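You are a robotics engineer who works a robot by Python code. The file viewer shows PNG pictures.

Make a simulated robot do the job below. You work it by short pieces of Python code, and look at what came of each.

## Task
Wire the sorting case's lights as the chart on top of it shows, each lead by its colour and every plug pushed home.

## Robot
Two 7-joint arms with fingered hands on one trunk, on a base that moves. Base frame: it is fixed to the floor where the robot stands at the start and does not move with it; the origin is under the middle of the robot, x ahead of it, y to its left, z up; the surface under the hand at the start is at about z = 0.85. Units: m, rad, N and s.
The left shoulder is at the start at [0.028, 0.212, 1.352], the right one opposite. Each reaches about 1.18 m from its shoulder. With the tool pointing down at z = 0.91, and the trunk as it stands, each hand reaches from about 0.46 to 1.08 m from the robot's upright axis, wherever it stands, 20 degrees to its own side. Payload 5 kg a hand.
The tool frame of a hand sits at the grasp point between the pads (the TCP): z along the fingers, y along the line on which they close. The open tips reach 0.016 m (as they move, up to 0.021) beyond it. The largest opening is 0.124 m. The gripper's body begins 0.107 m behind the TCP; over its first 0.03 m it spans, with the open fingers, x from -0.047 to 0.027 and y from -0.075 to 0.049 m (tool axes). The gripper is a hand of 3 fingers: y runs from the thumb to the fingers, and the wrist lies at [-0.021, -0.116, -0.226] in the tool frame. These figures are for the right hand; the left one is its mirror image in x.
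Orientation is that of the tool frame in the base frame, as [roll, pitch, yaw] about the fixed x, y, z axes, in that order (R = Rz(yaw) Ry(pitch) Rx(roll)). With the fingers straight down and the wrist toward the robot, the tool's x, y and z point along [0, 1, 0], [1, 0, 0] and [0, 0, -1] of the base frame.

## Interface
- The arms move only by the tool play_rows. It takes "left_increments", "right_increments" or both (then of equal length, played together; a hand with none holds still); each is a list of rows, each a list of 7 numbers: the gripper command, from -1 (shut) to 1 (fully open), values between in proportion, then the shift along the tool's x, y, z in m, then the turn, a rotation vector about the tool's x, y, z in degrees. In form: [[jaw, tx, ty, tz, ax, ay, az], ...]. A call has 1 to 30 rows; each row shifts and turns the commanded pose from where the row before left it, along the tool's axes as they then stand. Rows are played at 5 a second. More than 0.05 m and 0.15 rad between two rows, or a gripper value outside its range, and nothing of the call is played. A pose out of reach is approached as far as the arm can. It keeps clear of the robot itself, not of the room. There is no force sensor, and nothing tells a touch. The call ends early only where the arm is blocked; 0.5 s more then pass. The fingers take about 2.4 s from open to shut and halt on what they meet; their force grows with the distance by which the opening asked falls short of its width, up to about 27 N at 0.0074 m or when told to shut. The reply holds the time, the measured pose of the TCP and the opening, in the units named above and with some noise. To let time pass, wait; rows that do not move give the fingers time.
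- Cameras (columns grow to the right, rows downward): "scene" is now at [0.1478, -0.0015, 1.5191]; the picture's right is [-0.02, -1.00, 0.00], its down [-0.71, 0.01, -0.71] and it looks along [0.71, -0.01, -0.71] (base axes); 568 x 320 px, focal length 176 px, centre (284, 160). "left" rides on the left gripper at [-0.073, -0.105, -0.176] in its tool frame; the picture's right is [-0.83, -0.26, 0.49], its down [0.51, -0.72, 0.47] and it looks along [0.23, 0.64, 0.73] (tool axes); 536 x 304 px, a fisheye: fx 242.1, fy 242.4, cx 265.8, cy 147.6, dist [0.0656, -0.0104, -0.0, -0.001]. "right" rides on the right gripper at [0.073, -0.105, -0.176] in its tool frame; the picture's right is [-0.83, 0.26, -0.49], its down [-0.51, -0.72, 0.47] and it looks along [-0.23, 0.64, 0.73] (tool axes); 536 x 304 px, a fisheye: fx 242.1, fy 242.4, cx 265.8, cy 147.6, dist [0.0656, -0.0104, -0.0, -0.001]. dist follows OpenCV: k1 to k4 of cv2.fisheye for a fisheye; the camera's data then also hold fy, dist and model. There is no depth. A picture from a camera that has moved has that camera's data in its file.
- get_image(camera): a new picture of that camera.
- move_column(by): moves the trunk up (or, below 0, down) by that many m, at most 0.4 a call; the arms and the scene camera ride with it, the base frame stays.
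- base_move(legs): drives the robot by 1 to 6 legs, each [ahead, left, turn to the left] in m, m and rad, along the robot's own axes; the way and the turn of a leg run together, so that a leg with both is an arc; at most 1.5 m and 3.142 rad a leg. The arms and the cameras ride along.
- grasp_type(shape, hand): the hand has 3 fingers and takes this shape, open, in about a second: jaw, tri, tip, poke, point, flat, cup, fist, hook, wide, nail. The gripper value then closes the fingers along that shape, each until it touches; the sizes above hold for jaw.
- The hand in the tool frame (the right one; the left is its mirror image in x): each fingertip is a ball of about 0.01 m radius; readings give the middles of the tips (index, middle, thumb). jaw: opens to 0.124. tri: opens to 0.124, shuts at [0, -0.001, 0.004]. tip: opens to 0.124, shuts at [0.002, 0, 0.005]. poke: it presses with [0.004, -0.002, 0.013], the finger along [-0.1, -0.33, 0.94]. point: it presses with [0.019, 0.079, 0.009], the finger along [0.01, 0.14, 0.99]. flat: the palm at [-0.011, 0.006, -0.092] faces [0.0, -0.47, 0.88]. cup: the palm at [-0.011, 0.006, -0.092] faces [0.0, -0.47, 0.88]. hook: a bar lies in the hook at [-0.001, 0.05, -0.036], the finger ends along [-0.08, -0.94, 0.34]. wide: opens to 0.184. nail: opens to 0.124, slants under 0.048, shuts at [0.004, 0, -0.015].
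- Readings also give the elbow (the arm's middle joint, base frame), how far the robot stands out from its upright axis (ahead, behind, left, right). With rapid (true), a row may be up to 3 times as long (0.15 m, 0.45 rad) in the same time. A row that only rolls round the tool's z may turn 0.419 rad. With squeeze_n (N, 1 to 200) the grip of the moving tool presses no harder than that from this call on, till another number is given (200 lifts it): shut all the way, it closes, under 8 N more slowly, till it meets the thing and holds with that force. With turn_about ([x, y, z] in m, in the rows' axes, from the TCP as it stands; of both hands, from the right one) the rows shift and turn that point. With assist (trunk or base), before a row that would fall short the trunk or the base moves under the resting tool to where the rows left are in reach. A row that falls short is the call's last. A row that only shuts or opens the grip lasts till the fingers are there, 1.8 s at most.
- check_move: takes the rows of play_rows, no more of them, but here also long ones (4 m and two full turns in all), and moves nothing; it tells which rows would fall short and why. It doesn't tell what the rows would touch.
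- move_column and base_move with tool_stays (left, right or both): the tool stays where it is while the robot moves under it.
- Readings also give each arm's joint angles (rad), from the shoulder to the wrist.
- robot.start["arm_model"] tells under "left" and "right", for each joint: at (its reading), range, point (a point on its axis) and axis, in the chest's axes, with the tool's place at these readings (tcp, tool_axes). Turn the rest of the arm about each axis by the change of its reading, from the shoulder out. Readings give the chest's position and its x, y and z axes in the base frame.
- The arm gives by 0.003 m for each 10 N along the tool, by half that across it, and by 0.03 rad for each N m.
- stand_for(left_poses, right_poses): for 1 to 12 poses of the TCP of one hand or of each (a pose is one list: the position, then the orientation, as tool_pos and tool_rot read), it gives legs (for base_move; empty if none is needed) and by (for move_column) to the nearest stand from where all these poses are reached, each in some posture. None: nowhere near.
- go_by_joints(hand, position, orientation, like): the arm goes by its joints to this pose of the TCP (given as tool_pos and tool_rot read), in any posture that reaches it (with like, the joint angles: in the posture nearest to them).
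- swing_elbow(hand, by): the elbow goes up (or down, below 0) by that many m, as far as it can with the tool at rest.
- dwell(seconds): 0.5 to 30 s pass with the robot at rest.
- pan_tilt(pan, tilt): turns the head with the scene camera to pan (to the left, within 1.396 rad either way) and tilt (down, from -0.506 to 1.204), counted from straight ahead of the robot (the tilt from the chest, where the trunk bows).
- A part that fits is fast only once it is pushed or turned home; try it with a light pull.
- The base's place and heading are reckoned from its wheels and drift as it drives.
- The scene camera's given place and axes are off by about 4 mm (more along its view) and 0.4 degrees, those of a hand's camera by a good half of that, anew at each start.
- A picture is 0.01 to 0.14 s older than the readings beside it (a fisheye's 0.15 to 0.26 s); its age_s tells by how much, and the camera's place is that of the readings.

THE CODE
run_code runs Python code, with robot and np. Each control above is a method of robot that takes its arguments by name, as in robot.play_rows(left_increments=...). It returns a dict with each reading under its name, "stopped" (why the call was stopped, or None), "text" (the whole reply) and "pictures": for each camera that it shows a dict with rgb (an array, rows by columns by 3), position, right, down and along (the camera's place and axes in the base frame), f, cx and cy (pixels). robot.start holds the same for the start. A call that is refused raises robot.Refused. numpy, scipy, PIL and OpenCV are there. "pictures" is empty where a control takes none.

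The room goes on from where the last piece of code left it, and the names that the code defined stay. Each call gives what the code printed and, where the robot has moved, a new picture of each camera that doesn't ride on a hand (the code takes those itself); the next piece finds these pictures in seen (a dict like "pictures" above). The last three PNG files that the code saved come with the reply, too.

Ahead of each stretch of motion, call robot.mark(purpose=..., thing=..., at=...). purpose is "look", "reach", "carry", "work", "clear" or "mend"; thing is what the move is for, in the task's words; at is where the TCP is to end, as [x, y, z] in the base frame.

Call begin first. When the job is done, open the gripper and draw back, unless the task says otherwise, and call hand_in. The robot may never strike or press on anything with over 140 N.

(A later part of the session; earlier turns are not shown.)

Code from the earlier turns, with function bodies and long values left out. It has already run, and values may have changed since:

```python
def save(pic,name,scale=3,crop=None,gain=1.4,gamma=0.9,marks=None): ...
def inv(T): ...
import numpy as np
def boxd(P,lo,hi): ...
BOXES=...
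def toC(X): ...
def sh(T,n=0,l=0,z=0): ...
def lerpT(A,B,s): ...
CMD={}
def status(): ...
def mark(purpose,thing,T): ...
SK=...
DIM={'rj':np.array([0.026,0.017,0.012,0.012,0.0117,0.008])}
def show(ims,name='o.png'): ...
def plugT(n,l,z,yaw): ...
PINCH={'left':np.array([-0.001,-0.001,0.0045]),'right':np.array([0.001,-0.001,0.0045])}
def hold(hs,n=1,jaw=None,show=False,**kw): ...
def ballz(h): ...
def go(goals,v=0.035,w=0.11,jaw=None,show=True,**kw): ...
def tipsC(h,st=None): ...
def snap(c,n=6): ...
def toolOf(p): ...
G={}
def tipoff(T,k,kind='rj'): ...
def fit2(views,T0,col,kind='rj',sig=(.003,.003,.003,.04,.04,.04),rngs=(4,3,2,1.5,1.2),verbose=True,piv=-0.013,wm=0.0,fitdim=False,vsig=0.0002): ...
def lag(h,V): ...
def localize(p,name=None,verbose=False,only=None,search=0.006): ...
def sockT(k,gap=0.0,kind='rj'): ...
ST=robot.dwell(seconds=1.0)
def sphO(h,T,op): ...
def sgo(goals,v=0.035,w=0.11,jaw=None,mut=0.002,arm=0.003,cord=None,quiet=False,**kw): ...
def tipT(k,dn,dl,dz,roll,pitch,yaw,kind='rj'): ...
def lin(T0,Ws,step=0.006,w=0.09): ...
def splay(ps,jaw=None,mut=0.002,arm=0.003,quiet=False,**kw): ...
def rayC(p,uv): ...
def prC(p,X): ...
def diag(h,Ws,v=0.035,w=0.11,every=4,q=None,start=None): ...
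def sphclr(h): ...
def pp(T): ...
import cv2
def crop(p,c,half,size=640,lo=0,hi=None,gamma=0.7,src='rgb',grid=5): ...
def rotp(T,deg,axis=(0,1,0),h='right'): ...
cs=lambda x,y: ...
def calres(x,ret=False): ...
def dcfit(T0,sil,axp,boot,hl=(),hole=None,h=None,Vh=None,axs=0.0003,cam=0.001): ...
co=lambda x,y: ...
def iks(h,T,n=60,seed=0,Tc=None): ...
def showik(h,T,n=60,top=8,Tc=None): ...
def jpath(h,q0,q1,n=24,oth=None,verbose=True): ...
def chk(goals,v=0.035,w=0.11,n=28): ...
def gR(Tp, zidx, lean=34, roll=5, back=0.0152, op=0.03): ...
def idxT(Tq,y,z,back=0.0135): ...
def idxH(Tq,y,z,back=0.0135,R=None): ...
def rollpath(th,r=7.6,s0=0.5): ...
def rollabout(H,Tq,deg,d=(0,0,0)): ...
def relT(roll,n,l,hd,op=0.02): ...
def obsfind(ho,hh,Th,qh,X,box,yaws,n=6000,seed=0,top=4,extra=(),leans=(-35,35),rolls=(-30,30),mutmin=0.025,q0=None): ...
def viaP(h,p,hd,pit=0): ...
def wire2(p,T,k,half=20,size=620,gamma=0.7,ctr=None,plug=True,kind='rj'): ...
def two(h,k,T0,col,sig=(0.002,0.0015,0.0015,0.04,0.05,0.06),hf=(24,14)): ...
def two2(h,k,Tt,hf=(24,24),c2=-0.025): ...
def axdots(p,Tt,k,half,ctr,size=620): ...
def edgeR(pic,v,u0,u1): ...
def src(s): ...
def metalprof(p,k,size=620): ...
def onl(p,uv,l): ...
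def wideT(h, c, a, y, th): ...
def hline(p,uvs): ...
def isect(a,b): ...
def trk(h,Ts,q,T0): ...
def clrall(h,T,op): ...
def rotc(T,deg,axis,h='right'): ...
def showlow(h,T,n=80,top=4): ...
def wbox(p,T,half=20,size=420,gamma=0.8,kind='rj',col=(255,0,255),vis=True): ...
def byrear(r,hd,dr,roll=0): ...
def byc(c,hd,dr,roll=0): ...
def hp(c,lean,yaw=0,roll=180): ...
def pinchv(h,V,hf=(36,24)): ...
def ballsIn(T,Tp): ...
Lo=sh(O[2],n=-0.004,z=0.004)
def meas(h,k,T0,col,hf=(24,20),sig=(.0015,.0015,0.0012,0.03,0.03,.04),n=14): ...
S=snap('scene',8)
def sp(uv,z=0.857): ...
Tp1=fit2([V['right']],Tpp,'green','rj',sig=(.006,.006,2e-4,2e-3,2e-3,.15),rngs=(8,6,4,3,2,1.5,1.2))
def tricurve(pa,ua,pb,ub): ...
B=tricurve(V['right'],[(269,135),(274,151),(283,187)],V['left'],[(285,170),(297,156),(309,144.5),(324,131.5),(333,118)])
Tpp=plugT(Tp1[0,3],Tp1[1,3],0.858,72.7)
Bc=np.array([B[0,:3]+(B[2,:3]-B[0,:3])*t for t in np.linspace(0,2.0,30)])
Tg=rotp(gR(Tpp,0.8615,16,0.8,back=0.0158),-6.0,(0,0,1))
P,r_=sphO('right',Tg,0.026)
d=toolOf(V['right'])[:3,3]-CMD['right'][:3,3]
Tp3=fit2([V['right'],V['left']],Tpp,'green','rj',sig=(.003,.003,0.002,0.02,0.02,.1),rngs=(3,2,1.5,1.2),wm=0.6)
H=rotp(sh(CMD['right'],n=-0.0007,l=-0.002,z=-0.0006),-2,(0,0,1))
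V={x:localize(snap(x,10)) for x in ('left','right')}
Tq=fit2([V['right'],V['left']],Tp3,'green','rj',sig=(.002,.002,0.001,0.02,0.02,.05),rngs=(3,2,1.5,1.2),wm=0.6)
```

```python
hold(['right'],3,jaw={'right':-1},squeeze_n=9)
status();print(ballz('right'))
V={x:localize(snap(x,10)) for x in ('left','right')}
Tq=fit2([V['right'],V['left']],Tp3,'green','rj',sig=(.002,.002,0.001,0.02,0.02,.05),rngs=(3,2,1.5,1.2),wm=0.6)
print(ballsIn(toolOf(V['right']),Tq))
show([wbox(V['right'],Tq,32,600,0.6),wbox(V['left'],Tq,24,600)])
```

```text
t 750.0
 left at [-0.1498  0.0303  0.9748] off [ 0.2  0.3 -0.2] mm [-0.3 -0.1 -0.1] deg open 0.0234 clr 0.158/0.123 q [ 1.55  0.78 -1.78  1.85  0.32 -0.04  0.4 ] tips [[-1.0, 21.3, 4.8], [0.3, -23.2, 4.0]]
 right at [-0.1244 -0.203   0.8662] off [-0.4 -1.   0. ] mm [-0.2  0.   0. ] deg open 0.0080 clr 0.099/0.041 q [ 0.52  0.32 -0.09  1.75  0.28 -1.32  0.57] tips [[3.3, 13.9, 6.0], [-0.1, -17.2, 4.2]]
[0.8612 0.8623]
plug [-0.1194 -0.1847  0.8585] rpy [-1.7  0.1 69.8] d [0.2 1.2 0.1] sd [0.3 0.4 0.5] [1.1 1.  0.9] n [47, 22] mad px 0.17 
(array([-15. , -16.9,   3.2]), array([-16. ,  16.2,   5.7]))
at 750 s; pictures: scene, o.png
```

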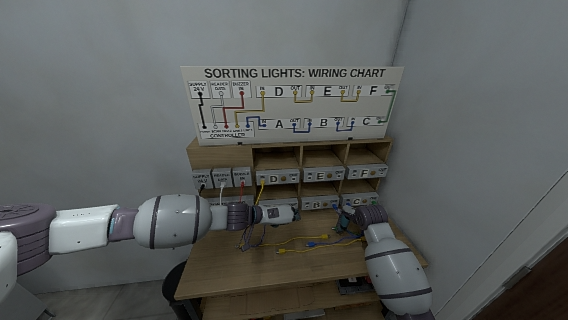

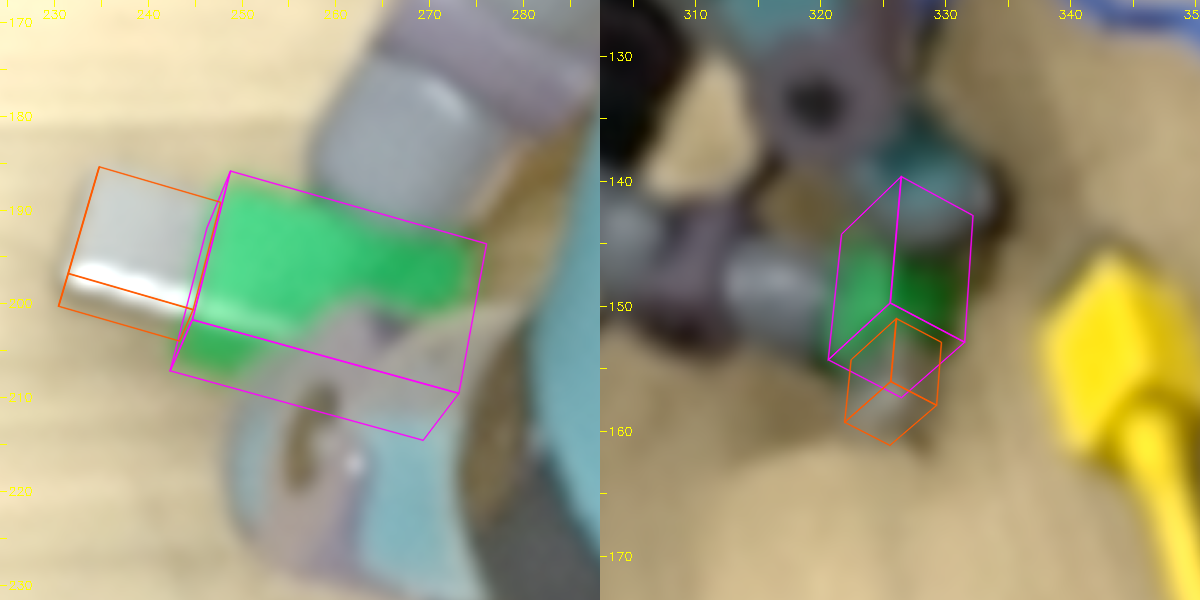

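```python
Tq=plugT(Tq[0,3],Tq[1,3],Tq[2,3],70.0)
G['right']=inv(toolOf(V['right']))@Tq;print(G['right'].round(3))
Tend=sockT('Fout',-0.012)@inv(G['right']);print(pp(Tend))
P,r_=sphO('right',sh(Tend,n=0.001),0.014)
for b in ('case','up','wall'):print(b,((boxd(P,*BOXES[b])-r_)*1000).round(0))
print(np.c_[P[:9],r_[:9]].round(3),P[9].round(3),r_[9])
# lamp of B from this picture
pr=V['right'];o,d=rayC(pr,np.array([224,105.]));print('lamp B',(o+d*(-0.002-o[0])/d[0]).round(3),[ (lambda o,d:(o+d*(-0.002-o[0])/d[0]).round(3))(*rayC(pr,np.array(u))) for u in ([213.,105],[235.,105])])
showlow('right',Tend,80,3)
save(pr,'r.png',2,gain=1.3)
```

```text
[[ 0.957 -0.093  0.276  0.015]
 [-0.094 -0.996 -0.011 -0.003]
 [ 0.275 -0.015 -0.961  0.013]
 [ 0.     0.     0.     1.   ]]
(array([-0.018, -0.441,  1.085]), array([-179.,  -16.,   -6.]))
case [42. 45. 50. 55. 39. 40. 40. 43. 64. -5. 63. 59. 57. 47. 57. 46.]
up [  7.  10.  15.  23.   4.   5.   5.  15.  30. 136.  94.  69.  54.  37.  33.  13.]
wall [ 32.  25.  17.  10.  66.  74.  81.  87.  25. 134.  86.  65.  19.  88.   5.  87.]
[[-0.017 -0.458  1.08   0.01 ]
 [-0.021 -0.464  1.093  0.011]
 [-0.027 -0.471  1.109  0.012]
 [-0.033 -0.477  1.128  0.013]
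 [-0.014 -0.423  1.081  0.01 ]
 [-0.017 -0.414  1.093  0.012]
 [-0.02  -0.404  1.11   0.015]
 [-0.026 -0.395  1.134  0.018]
 [-0.045 -0.459  1.124  0.016]] [ 0.014 -0.34   1.276] 0.026
lamp B [-0.002 -0.174  0.855] [array([-0.002, -0.161,  0.855]), array([-0.002, -0.187,  0.856])]
(array([-0.018, -0.441,  1.085]), array([-179.,  -16.,   -6.])) 7
    [ 1.13  0.04  0.31  1.29 -0.74 -1.64  1.1 ] lim 0.37 arm 0.053 hand -0.004 [-0.43 -0.14  1.08]
    [ 1.13  0.04  0.32  1.29 -0.75 -1.63  1.1 ] lim 0.37 arm 0.053 hand -0.004 [-0.43 -0.14  1.08]
    [ 1.1   0.21  0.07  1.29 -0.49 -1.74  1.26] lim 0.26 arm 0.058 hand -0.004 [-0.46 -0.21  1.08]
at 750 s; pictures: r.png
```

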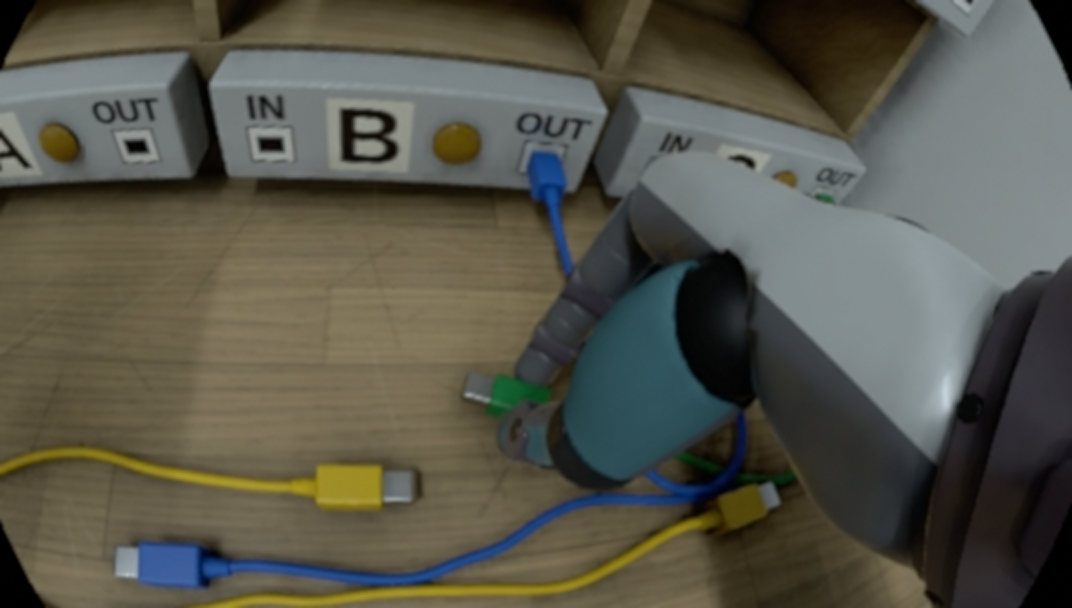

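```python
ax=-Tq[:3,1]
H=rotp(CMD['right'],11,ax);print(pp(H));assert pp(H)[1][1]<-22
H=sh(H,z=0.0002)
go({'right':[H]},v=0.003,w=0.05,show=False,squeeze_n=5)
status();print(ballz('right'))
V={x:localize(snap(x,12)) for x in ('left','right')}
Tq2=fit2([V['right'],V['left']],Tq,'green','rj',sig=(.002,.002,0.0015,0.04,0.08,.05),rngs=(3,2,1.5,1.2),wm=0.6)
print(ballsIn(toolOf(V['right']),Tq2),(inv(toolOf(V['right']))@Tq2).round(3))
show([wbox(V['right'],Tq2,32,600,0.6),wbox(V['left'],Tq2,24,600)])
```

```text
(array([-0.124, -0.203,  0.866]), array([-178.,  -27.,   64.]))
t 751.6
 left at [-0.1501  0.0298  0.9757] off [-0.1 -0.2  0.7] mm [-0.3 -0.1 -0.1] deg open 0.0234 clr 0.158/0.123 q [ 1.55  0.78 -1.78  1.85  0.32 -0.04  0.4 ] tips [[-1.0, 21.3, 4.8], [0.3, -23.2, 4.0]]
 right at [-0.1231 -0.2038  0.8686] off [ 1.1 -1.   2.7] mm [-0.2 -0.2  0.1] deg open 0.0058 clr 0.095/0.039 q [ 0.49  0.3  -0.    1.73  0.45 -1.23  0.55] tips [[3.3, 13.9, 6.0], [-0.1, -17.2, 4.2]]
[0.8643 0.8653]
plug [-0.12   -0.1852  0.8607] rpy [-1.6 -4.  71.2] d [-0.6  0.2  1.3] sd [0.2 0.4 0.4] [1.9 1.5 0.8] n [59, 20] mad px 0.11 
(array([-15.6, -17.6,   2.9]), array([-15.9,  15.6,   5.2])) [[ 0.916 -0.122  0.383  0.014]
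 [-0.112 -0.993 -0.049 -0.004]
 [ 0.386  0.002 -0.923  0.014]
 [ 0.     0.     0.     1.   ]]
at 752 s; pictures: scene, o.png
```

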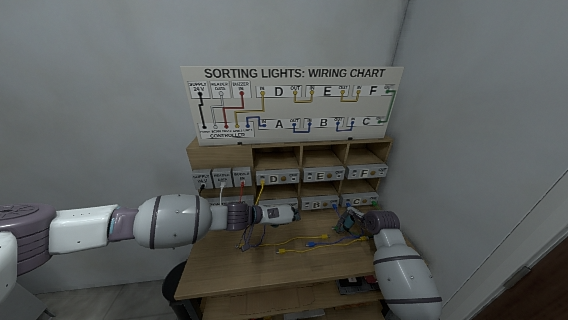

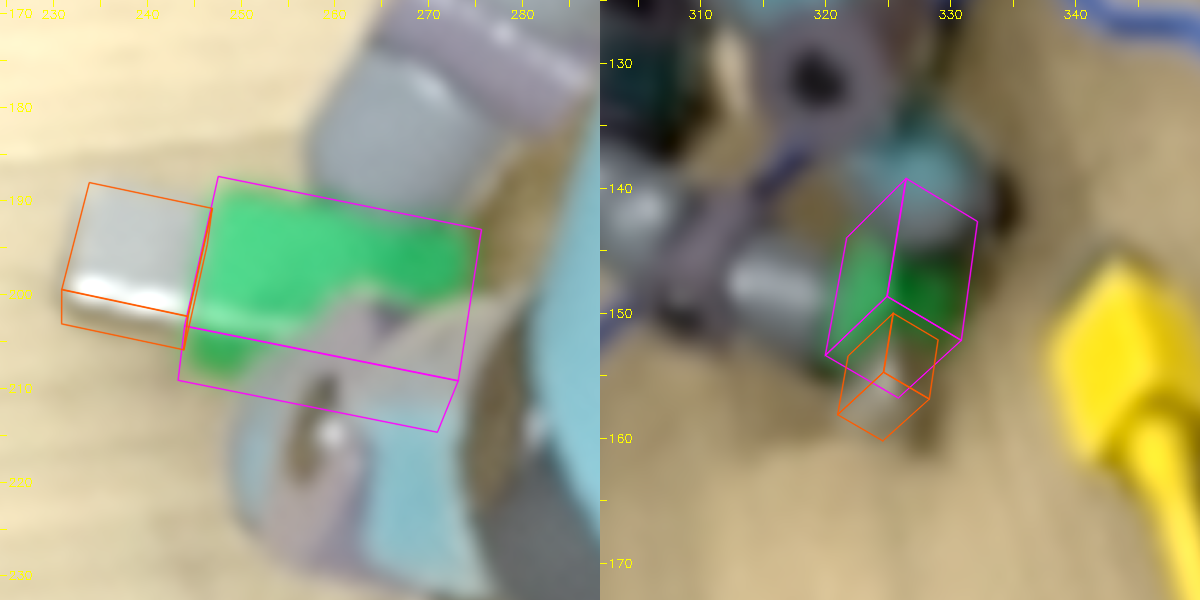

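```python
G['right']=inv(toolOf(V['right']))@Tq2
g=inv(G['right']);print('pinch in plug',((g@np.r_[PINCH['right'],1])[:3]*1000).round(1))
Ps=[byc((-0.128,-0.192,0.878),72,-4),byc((-0.165,-0.195,0.893),80,-4),byc((-0.22,-0.21,0.90),92,-4),byc((-0.252,-0.235,0.915),96,-4)]
Ws=[P@inv(G['right']) for P in Ps]
q=diag('right',Ws,v=0.015,w=0.07,every=5)
mark('mend','the green lead',Ws[-1])
sgo({'right':Ws},v=0.014,w=0.07,squeeze_n=11)
status();print(sphclr('right'),toC(ST['right_elbow']).round(3))
V={x:localize(snap(x,8)) for x in ('left','right')}
save(V['left'],'l.png',2,gain=1.3);save(V['right'],'r.png',2,gain=1.3)
Tq=toolOf(V['right'])@G['right'];show([wbox(V['right'],Tq,32,600,0.6),crop(V['left'],(330,105),50,600)[0]])
```

```text
pinch in plug [-15.8  -0.9   3.6]
0 [-0.12 -0.2   0.87] [ 0.49  0.31 -0.    1.73  0.46 -1.23  0.54] j2 0.71 arm 0.094 elb [-0.69 -0.23  0.92]
5 [-0.15 -0.2   0.89] [ 0.48  0.36  0.01  1.8   0.57 -1.33  0.48] j6 0.68 arm 0.120 elb [-0.7  -0.25  0.93]
10 [-0.21 -0.22  0.91] [ 0.41  0.46  0.06  1.85  0.84 -1.38  0.27] j6 0.63 arm 0.076 elb [-0.74 -0.29  0.94]
15 [-0.25 -0.24  0.92] [ 0.37  0.52  0.12  1.88  0.96 -1.42  0.19] j6 0.58 arm 0.046 elb [-0.76 -0.32  0.95]
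rows 17 {'right': [0.046, 0.038, 0.585, 0.0]} mut 0.161 cord {'right': -0.008} OK
t 755.3
 left at [-0.1493  0.0301  0.9758] off [0.7 0.1 0.8] mm [-0.3 -0.2 -0. ] deg open 0.0234 clr 0.157/0.123 q [ 1.55  0.78 -1.78  1.85  0.32 -0.04  0.4 ] tips [[-1.0, 21.3, 4.8], [0.3, -23.2, 4.0]]
 right at [-0.2481 -0.2414  0.92  ] off [ 1.4 -0.3 -1.8] mm [0.  0.1 0.3] deg open 0.0042 clr 0.043/0.094 q [ 0.37  0.53  0.11  1.88  0.96 -1.42  0.19] tips [[3.3, 13.9, 6.0], [-1.0, -16.6, 3.8]]
[262. 191. 102. 105.  64.  43.  67.  55. 126. 116.] [-0.76  -0.32   0.951]
at 755 s; pictures: scene, l.png, r.png, o.png
```

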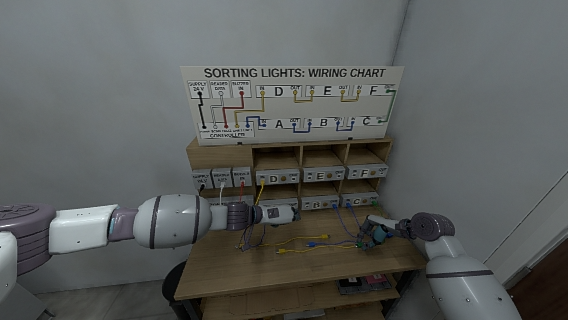

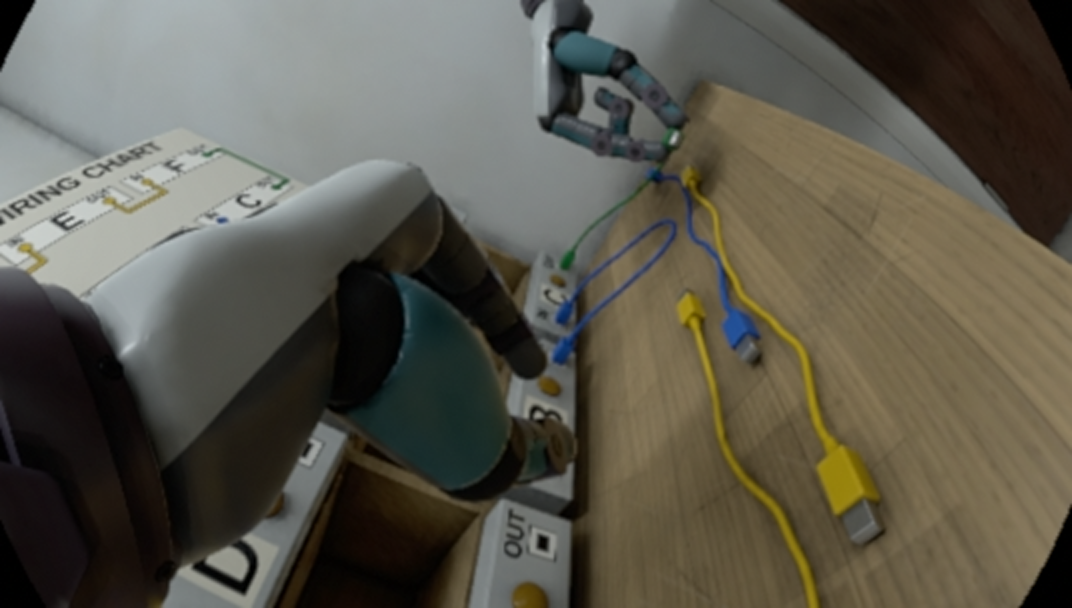

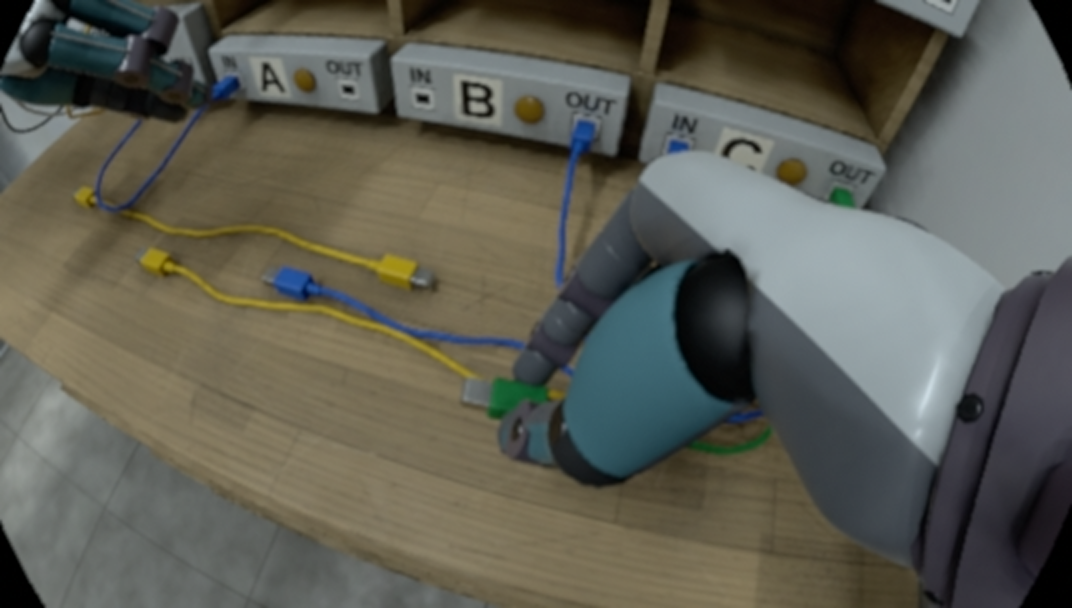

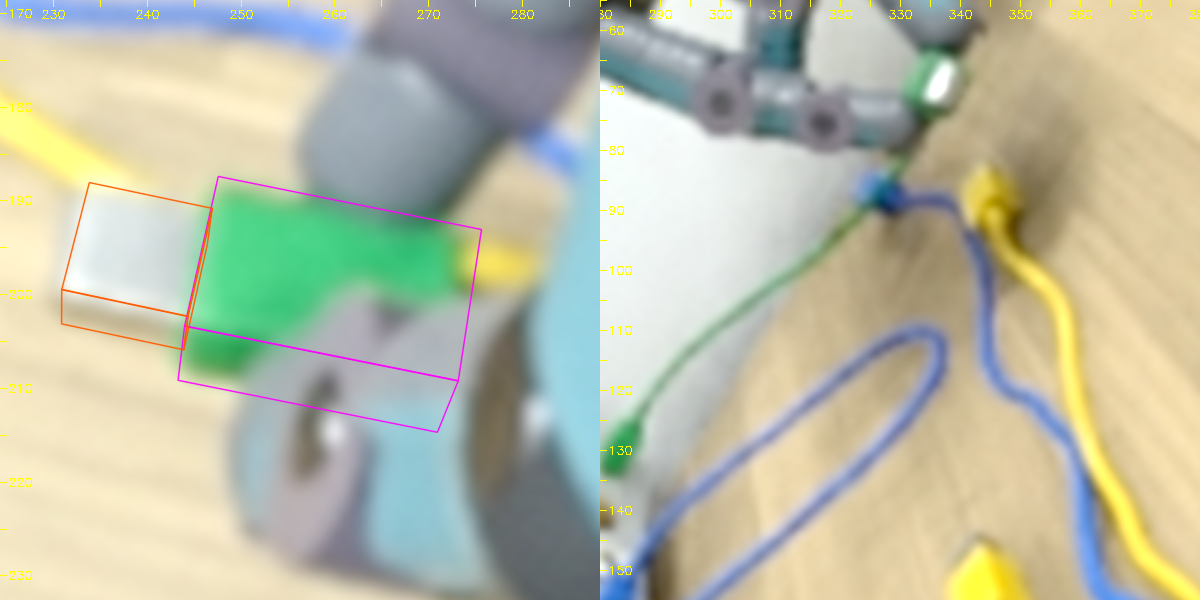

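```python
Ps=[byc((-0.225,-0.265,0.965),78,-6),byc((-0.165,-0.32,1.025),48,-8),byc((-0.10,-0.39,1.067),17,-5),sh(sockT('Fout',0.011),l=0.003)]
Ws=[P@inv(G['right']) for P in Ps]
L0=CMD['left']
Lw=[L0,lerpT(L0,Lo,0.15),sh(lerpT(L0,Lo,0.6),n=-0.02,z=0.02),Lo]
qh=diag('right',Ws,v=0.025,w=0.1,every=6)
mark('carry','the green lead',Ws[-1])
sgo({'right':Ws,'left':Lw},v=0.028,w=0.1,squeeze_n=12);status();print(sphclr('right'),sphclr('left'))
Tq,V=meas('right','Fout',Ps[-1],'green',hf=(30,24),sig=(.002,.002,0.0015,0.04,0.04,.05))
```

```text
0 [-0.25 -0.24  0.92] [ 0.37  0.53  0.11  1.89  0.96 -1.42  0.19] j6 0.59 arm 0.044 elb [-0.76 -0.32  0.95]
6 [-0.22 -0.27  0.97] [ 0.41  0.5   0.17  1.96  0.77 -1.45  0.51] j4 0.56 arm 0.048 elb [-0.74 -0.31  0.95]
12 [-0.16 -0.33  1.04] [ 0.56  0.43  0.15  1.96  0.35 -1.56  0.96] j6 0.44 arm 0.072 elb [-0.68 -0.29  0.95]
18 [-0.09 -0.4   1.08] [ 0.82  0.37  0.03  1.73 -0.1  -1.74  1.3 ] j6 0.27 arm 0.102 elb [-0.57 -0.27  1.  ]
23 [-0.04 -0.44  1.08] [ 1.    0.34 -0.04  1.45 -0.27 -1.78  1.44] j6 0.22 arm 0.102 elb [-0.5  -0.27  1.05]
rows 28 {'right': [0.044, 0.007, 0.222, 0.0], 'left': [0.052, 0.03, 0.388, 0.0]} mut 0.097 cord {'right': 0.064, 'left': 0.024} OK
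t 761.2
 left at [-0.033  -0.328   0.9571] off [ 1.   0.3 -0.2] mm [0.2 0.  0. ] deg open 0.0234 clr 0.054/0.030 q [ 1.31 -0.01 -1.42  0.96  0.38 -0.01  0.67] tips [[-1.0, 21.3, 4.8], [0.3, -23.2, 4.0]]
 right at [-0.0413 -0.4383  1.0827] off [ 0.3  0.4 -1.6] mm [-0.1  0.2 -0.2] deg open 0.0043 clr 0.101/0.005 q [ 1.    0.33 -0.03  1.45 -0.29 -1.77  1.43] tips [[3.3, 13.9, 6.0], [-0.4, -17.2, 4.0]]
[284. 231. 149. 146. 118. 106. 126. 101. 107. 102.] [440. 323. 205. 194. 145. 121. 114. 116.  54.  64.]
plug [-0.0235 -0.4371  1.077 ] rpy [-0.5 -1.4 -3.5] d [-0.5  0.6 -0.4] sd [0.3 0.6 0.9] [2.2 1.8 1.4] n [42, 3] mad px 0.05 
tip [-11.54   2.08   0.16] lag [-0.3 -0.1 -1.5]
at 761 s; pictures: scene, o.png
```

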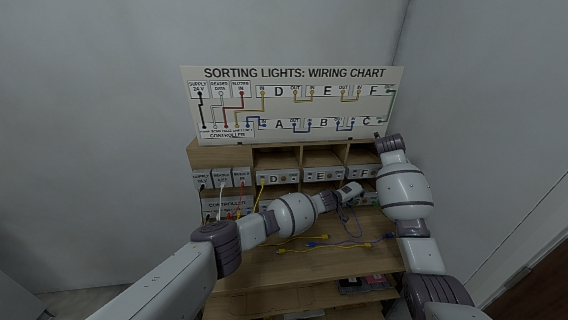

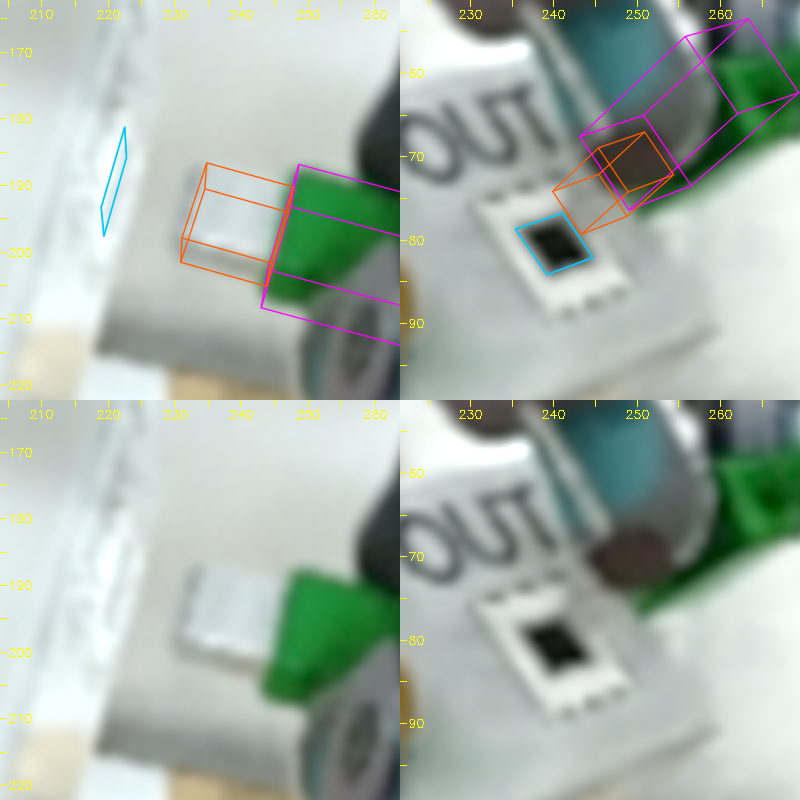

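```python
T0=tipT('Fout',-11.3,2.0,-0.3,0,-8,-2)
Tq=fit2([V['right'],V['left']],T0,'green','rj',sig=(.002,.002,0.002,0.05,0.1,.05),rngs=(4,3,2,1.5,1.2),wm=0.6);print(tipoff(Tq,'Fout','rj'))
g=inv(toolOf(V['right']))@Tq;print(g.round(3),'pinch in plug',((inv(g)@np.r_[PINCH['right'],1])[:3]*1000).round(1))
show([wbox(V['right'],Tq,28,600,0.7),wbox(V['left'],Tq,22,600,0.6)])
```

```text
plug [-0.0233 -0.4378  1.0756] rpy [-0.1 -8.8 -1.6] d [-0.1 -0.4  0.3] sd [0.3 0.5 0.5] [2.6 1.8 1.7] n [29, 7] mad px 0.04 
[-11.46   1.81   0.33]
[[ 0.966 -0.095  0.241  0.014]
 [-0.089 -0.995 -0.034 -0.003]
 [ 0.243  0.011 -0.97   0.014]
 [ 0.     0.     0.     1.   ]] pinch in plug [-15.1  -0.6   6. ]
at 761 s; pictures: o.png
```

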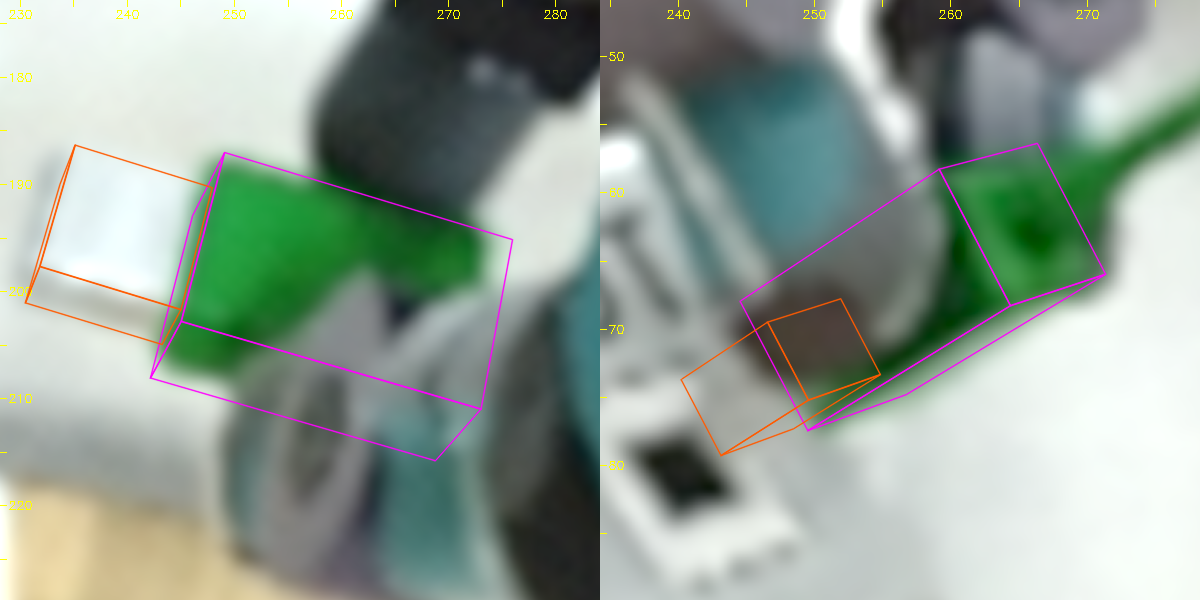

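```python
def onn(p,uv,n):
    o,d=rayC(p,np.array(uv,float));return (o+d*(n-o[0])/d[0]).round(3)
save(V['left'],'l.png',2,gain=1.3);save(V['right'],'r.png',2,gain=1.3)
print([onn(V['left'],np.array(u)/2,0.035) for u in [(378,22),(200,38),(0,70),(372,32)]])
print([onn(S,u,0.035) for u in [(300,146),(380,143)]])
Hs=sockT('Fout',-0.006)@inv(g);print(pp(Hs));P,r_=sphO('right',Hs,0.012);print(P[9].round(3),r_[9],((boxd(P,*BOXES['up'])-r_)*1000).round(0),((boxd(P,*BOXES['wall'])-r_)*1000).round(0))
q=diag('right',[sockT('Fout',0.003)@inv(g),Hs],every=10)
```

```text
[array([ 0.035, -0.48 ,  1.236]), array([ 0.035, -0.326,  1.237]), array([ 0.035, -0.204,  1.247]), array([ 0.035, -0.466,  1.225])]
[array([ 0.035, -0.029,  1.222]), array([ 0.035, -0.411,  1.217])]
(array([-0.023, -0.441,  1.087]), array([-178.,  -14.,   -6.]))
[ 0.014 -0.346  1.279] 0.026 [ 13.  16.  20.  28.  10.  11.  11.  21.  35. 139.  99.  74.  58.  43.  38.  19.] [ 32.  26.  16.   9.  65.  72.  79.  85.  23. 128.  82.  61.  16.  85.   3.  85.]
0 [-0.04 -0.44  1.08] [ 1.    0.33 -0.03  1.45 -0.29 -1.78  1.43] j6 0.23 arm 0.102 elb [-0.5  -0.26  1.05]
3 [-0.02 -0.44  1.09] [ 1.11  0.33 -0.08  1.28 -0.29 -1.83  1.35] j6 0.18 arm 0.060 elb [-0.47 -0.26  1.09]
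at 761 s; pictures: l.png, r.png
```

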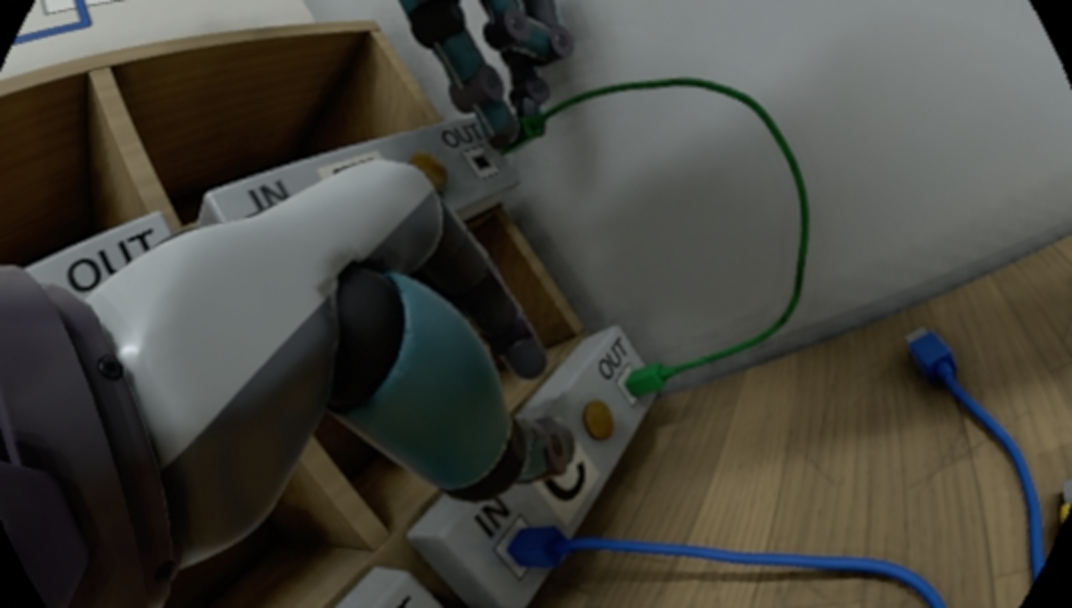

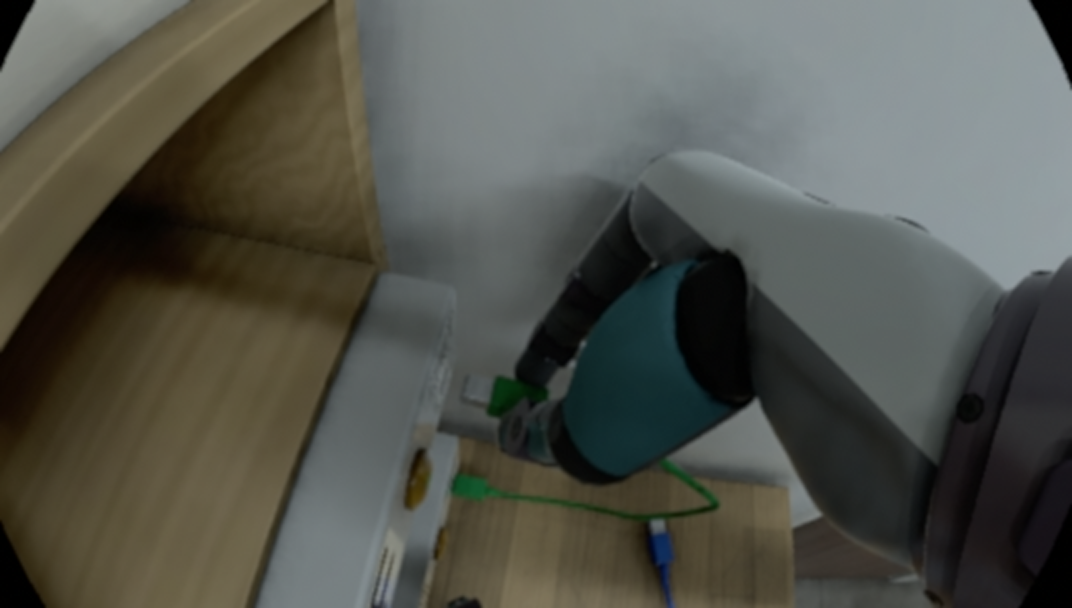

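```python
G['right']=g
goal=tipT('Fout',-2.8,0.3,-0.2,0,-1.0,-0.8)
H=goal@inv(Tq)@CMD['right'];print(pp(H))
mark('carry','the green lead',H)
go({'right':[H]},v=0.004,w=0.035,show=False,squeeze_n=12)
Tq,V=meas('right','Fout',goal,'green',sig=(.0015,.0015,0.0012,0.03,0.05,.04));status()
```

```text
(array([-0.032, -0.441,  1.088]), array([-178.,  -15.,   -7.]))
plug [-0.0147 -0.4397  1.0765] rpy [-0.5 -2.8 -0.8] d [ 0.1 -0.3 -0.6] sd [0.4 0.5 0.4] [1.6 1.2 1.5] n [6, 11] mad px 0.04 
tip [-2.75  0.03  0.  ] lag [-1.1 -0.6 -2.9]
t 762.8
 left at [-0.0329 -0.3284  0.9568] off [ 1.1 -0.1 -0.5] mm [0.2 0.1 0. ] deg open 0.0234 clr 0.054/0.030 q [ 1.31 -0.01 -1.42  0.95  0.38 -0.01  0.67] tips [[-1.0, 21.3, 4.8], [0.3, -23.2, 4.0]]
 right at [-0.0315 -0.4416  1.0857] off [ 0.1 -0.9 -2.1] mm [-0.4 -0.   0.3] deg open 0.0043 clr 0.068/0.003 q [ 1.09  0.33 -0.07  1.32 -0.31 -1.84  1.36] tips [[3.3, 13.9, 6.0], [-0.4, -17.2, 4.0]]
at 763 s; pictures: scene, o.png
```

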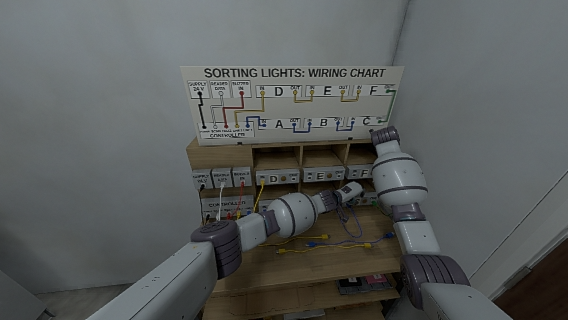

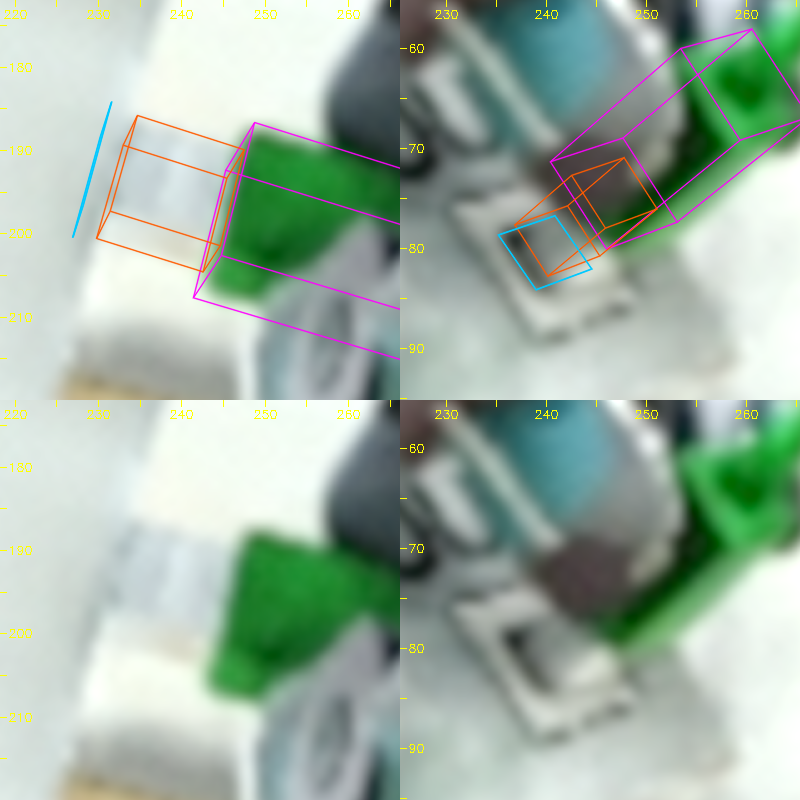

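```python
pL=localize(snap('left',20),verbose=True)
def wb2(p,T,k,c,half,size=400,gamma=0.7):
    d=DIM['rj'];im,M=crop(p,c,half,size,gamma=gamma);im=im.copy();o=rayC(p,c)[0];oc=(inv(T)@np.r_[o,1])[:3]
    for (x0,x1,y,z,cl) in [(-d[0],0,d[1]/2,d[2]/2,(255,0,255)),(0,d[3],d[4]/2,d[5]/2,(255,90,0))]:
        P=np.array([[x,a*y,b*z] for x in (x0,x1) for a in (-1,1) for b in (-1,1)]);U=prC(p,P@T[:3,:3].T+T[:3,3])*M[0,0]+M[:,2]
        cv2.polylines(im,[(cv2.convexHull(U.astype(np.float32))[:,0]*16).astype(np.int32)],True,cl,1,cv2.LINE_AA,4)
    U=prC(p,np.array([[0,SK[k][0]+a*0.0062,SK[k][1]+b*0.0044] for a,b in ((-1,-1),(-1,1),(1,1),(1,-1))]))*M[0,0]+M[:,2]
    cv2.polylines(im,[(U*16).astype(np.int32)],True,(0,200,255),1,cv2.LINE_AA,4);return im
ims=[wb2(pL,tipT('Fout',-2.75,0,dz,0,-2,-0.8),'Fout',(250,74),18,430) for dz in (0,-1.5)]+[crop(pL,(250,74),18,430,gamma=0.7)[0]]
show(ims)
```

```text
left Co | dropped  [ 1.4 -0.3 -0.1  0.1  0.3 -0. ] e 0.7
at 763 s; pictures: o.png
```

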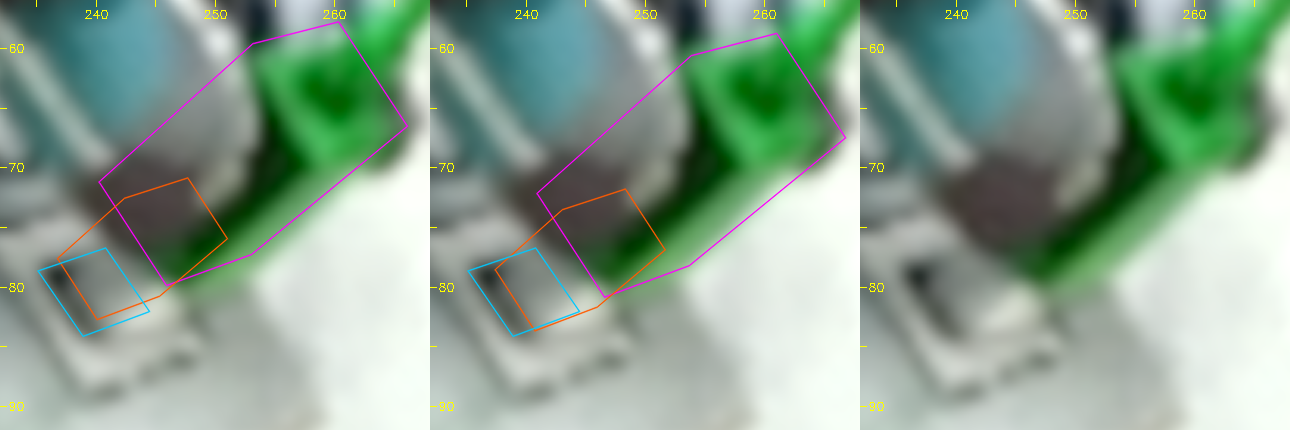

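```python
pR=localize(snap('right',14))
for init in [(-2.75,0,-2.5,0,2,-0.8),(-2.75,0,-1.8,0,0,-0.8)]:
    T=fit2([pR,pL],tipT('Fout',*init),'green','rj',sig=(.001,.0012,0.002,0.04,0.06,.03),rngs=(3,2.5,2,1.5),wm=0.6);print(tipoff(T,'Fout','rj'))
cands=[(-2.75,0,-2.3,0,1,-0.8),(-2.75,0,-3,0,3,-0.8)]
show([wb2(pL,T,'Fout',(250,74),18,430)]+[wb2(pL,tipT('Fout',*c),'Fout',(250,74),18,430) for c in cands])
print('pinch z',(toolOf(pR)@np.r_[PINCH['right'],1])[:3].round(4),tipsC('right').round(4))
```

```text
plug [-0.0147 -0.4397  1.0764] rpy [-0.6 -2.7 -0.7] d [0.  0.  0.3] sd [0.4 0.4 0.4] [2.  1.1 1.3] n [5, 16] mad px 0.04 
[-2.73  0.03 -0.14]
plug [-0.0147 -0.4397  1.0764] rpy [-0.7 -3.  -0.7] d [ 0.  -0.   0.4] sd [0.4 0.4 0.4] [2.  1.1 1.3] n [6, 16] mad px 0.04 
[-2.74  0.03 -0.06]
pinch z [-0.0306 -0.4404  1.0809] [[-0.0284 -0.4557  1.0803]
 [-0.029  -0.4244  1.0823]]
at 763 s; pictures: o.png
```

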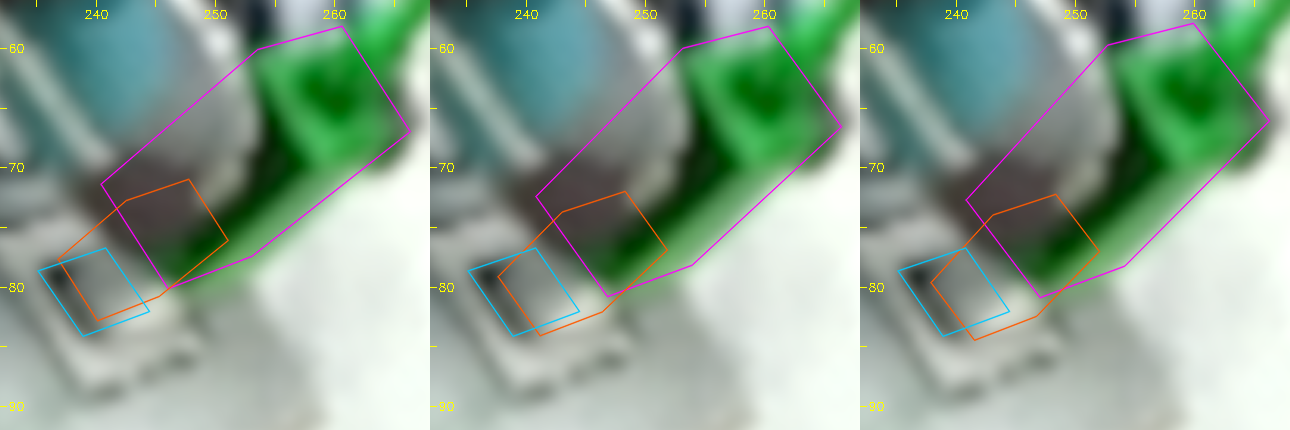

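```python
pL=localize(snap('left',30));pR=localize(snap('right',30))
cands=[(-2.75,0,-0.8,0,-2,-0.8),(-2.75,0,-1.2,8,-1,-0.8),(-2.75,0,-1.5,14,0,-0.8)]
def wb3(p,T,c,half,size=420,gamma=0.7,kind='rj'):
    d=DIM[kind];im,M=crop(p,c,half,size,gamma=gamma);im=im.copy();o=rayC(p,c)[0];oc=(inv(T)@np.r_[o,1])[:3]
    for (x0,x1,y,z,cl) in [(-d[0],0,d[1]/2-0.0005,d[2]/2-0.0005,(255,0,255)),(0,d[3],d[4]/2,d[5]/2,(255,90,0))]:
        lo=np.array([x0,-y,-z]);hi=np.array([x1,y,z])
        for ax in range(3):
            for s,b in ((-1,lo),(1,hi)):
                if s*(oc[ax]-b[ax])>0 and not (x0==0 and ax==0 and s==-1):
                    u,v=[i for i in range(3) if i!=ax];P=[]
                    for a_,b_ in ((lo,lo),(lo,hi),(hi,hi),(hi,lo)):
                        x=np.zeros(3);x[ax]=b[ax];x[u]=a_[u];x[v]=b_[v];P.append(x)
                    U=prC(p,np.array(P)@T[:3,:3].T+T[:3,3])*M[0,0]+M[:,2]
                    cv2.polylines(im,[(U*16).astype(np.int32)],True,cl,1,cv2.LINE_AA,4)
    return im
show([np.vstack([wb3(pL,tipT('Fout',*c),(251,72),17),wb3(pR,tipT('Fout',*c),(247,197),19)]) for c in cands])
```

```text
at 763 s; pictures: o.png
```

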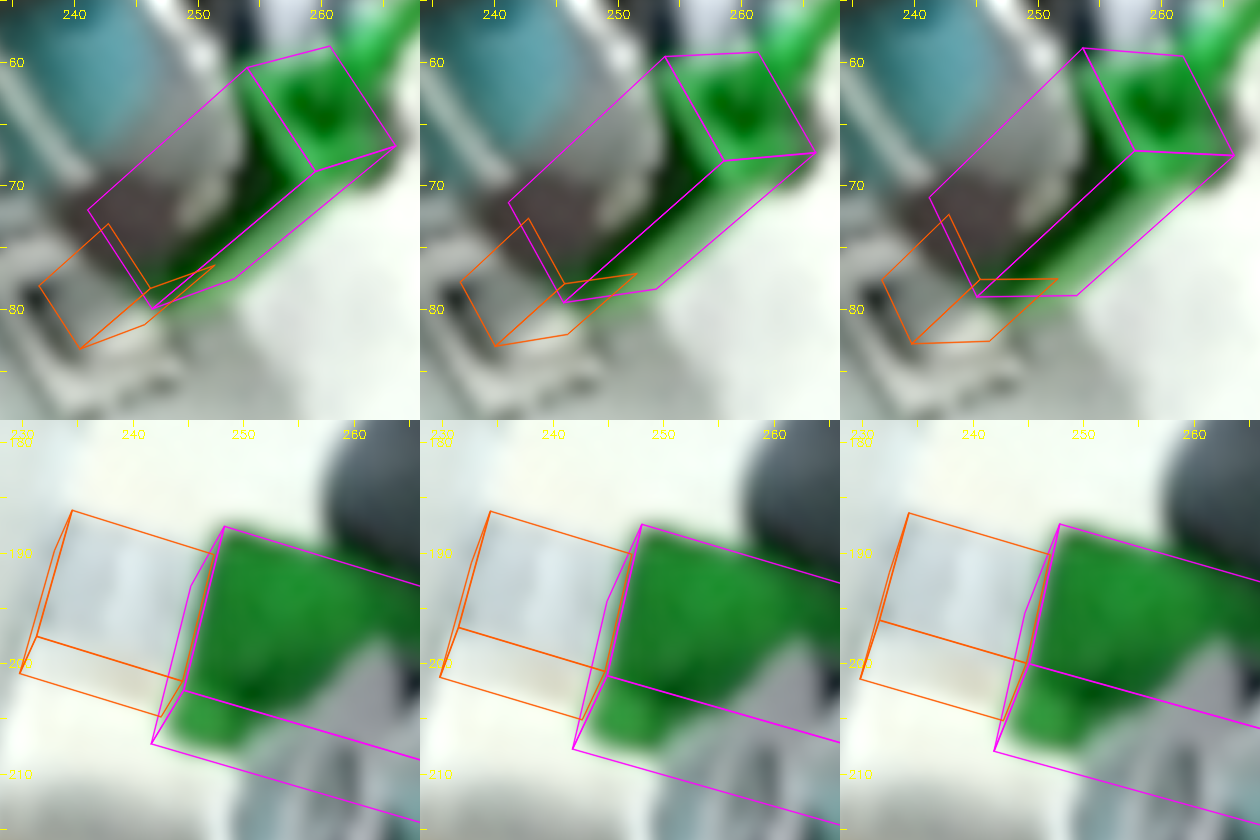

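```python
go({'right':[sh(CMD['right'],n=0.0014,z=0.0009)]},v=0.002,w=0.035,show=False)
def cmp3(h,k,cands,cl,hl,cr,hr,n=24):
    pL=localize(snap('left',n));pR=localize(snap('right',n));V={'left':pL,'right':pR};print('lag',lag(h,V))
    show([np.vstack([wb3(pL,tipT(k,*c),cl,hl),wb3(pR,tipT(k,*c),cr,hr)]) for c in cands]+[np.vstack([crop(pL,cl,hl,420,gamma=0.7)[0],crop(pR,cr,hr,420,gamma=0.7)[0]])]);return V
V=cmp3('right','Fout',[(-1.3,0,0,2,0,-0.8),(-1.3,0,-1.2,2,0,-0.8)],(250,73),17,(245,197),19);status()
```

```text
lag [-0.7 -1.2 -1.3]
t 763.6
 left at [-0.0328 -0.3282  0.9568] off [ 1.2  0.1 -0.5] mm [0.2 0.1 0. ] deg open 0.0234 clr 0.054/0.030 q [ 1.31 -0.01 -1.42  0.95  0.38 -0.    0.67] tips [[-1.0, 21.3, 4.8], [0.3, -23.2, 4.0]]
 right at [-0.0303 -0.4418  1.0875] off [ 0.  -1.1 -1.2] mm [-0.4  0.   0.2] deg open 0.0043 clr 0.067/0.002 q [ 1.1   0.33 -0.07  1.31 -0.31 -1.84  1.36] tips [[3.3, 13.9, 6.0], [-0.4, -17.2, 4.0]]
at 764 s; pictures: scene, o.png
```

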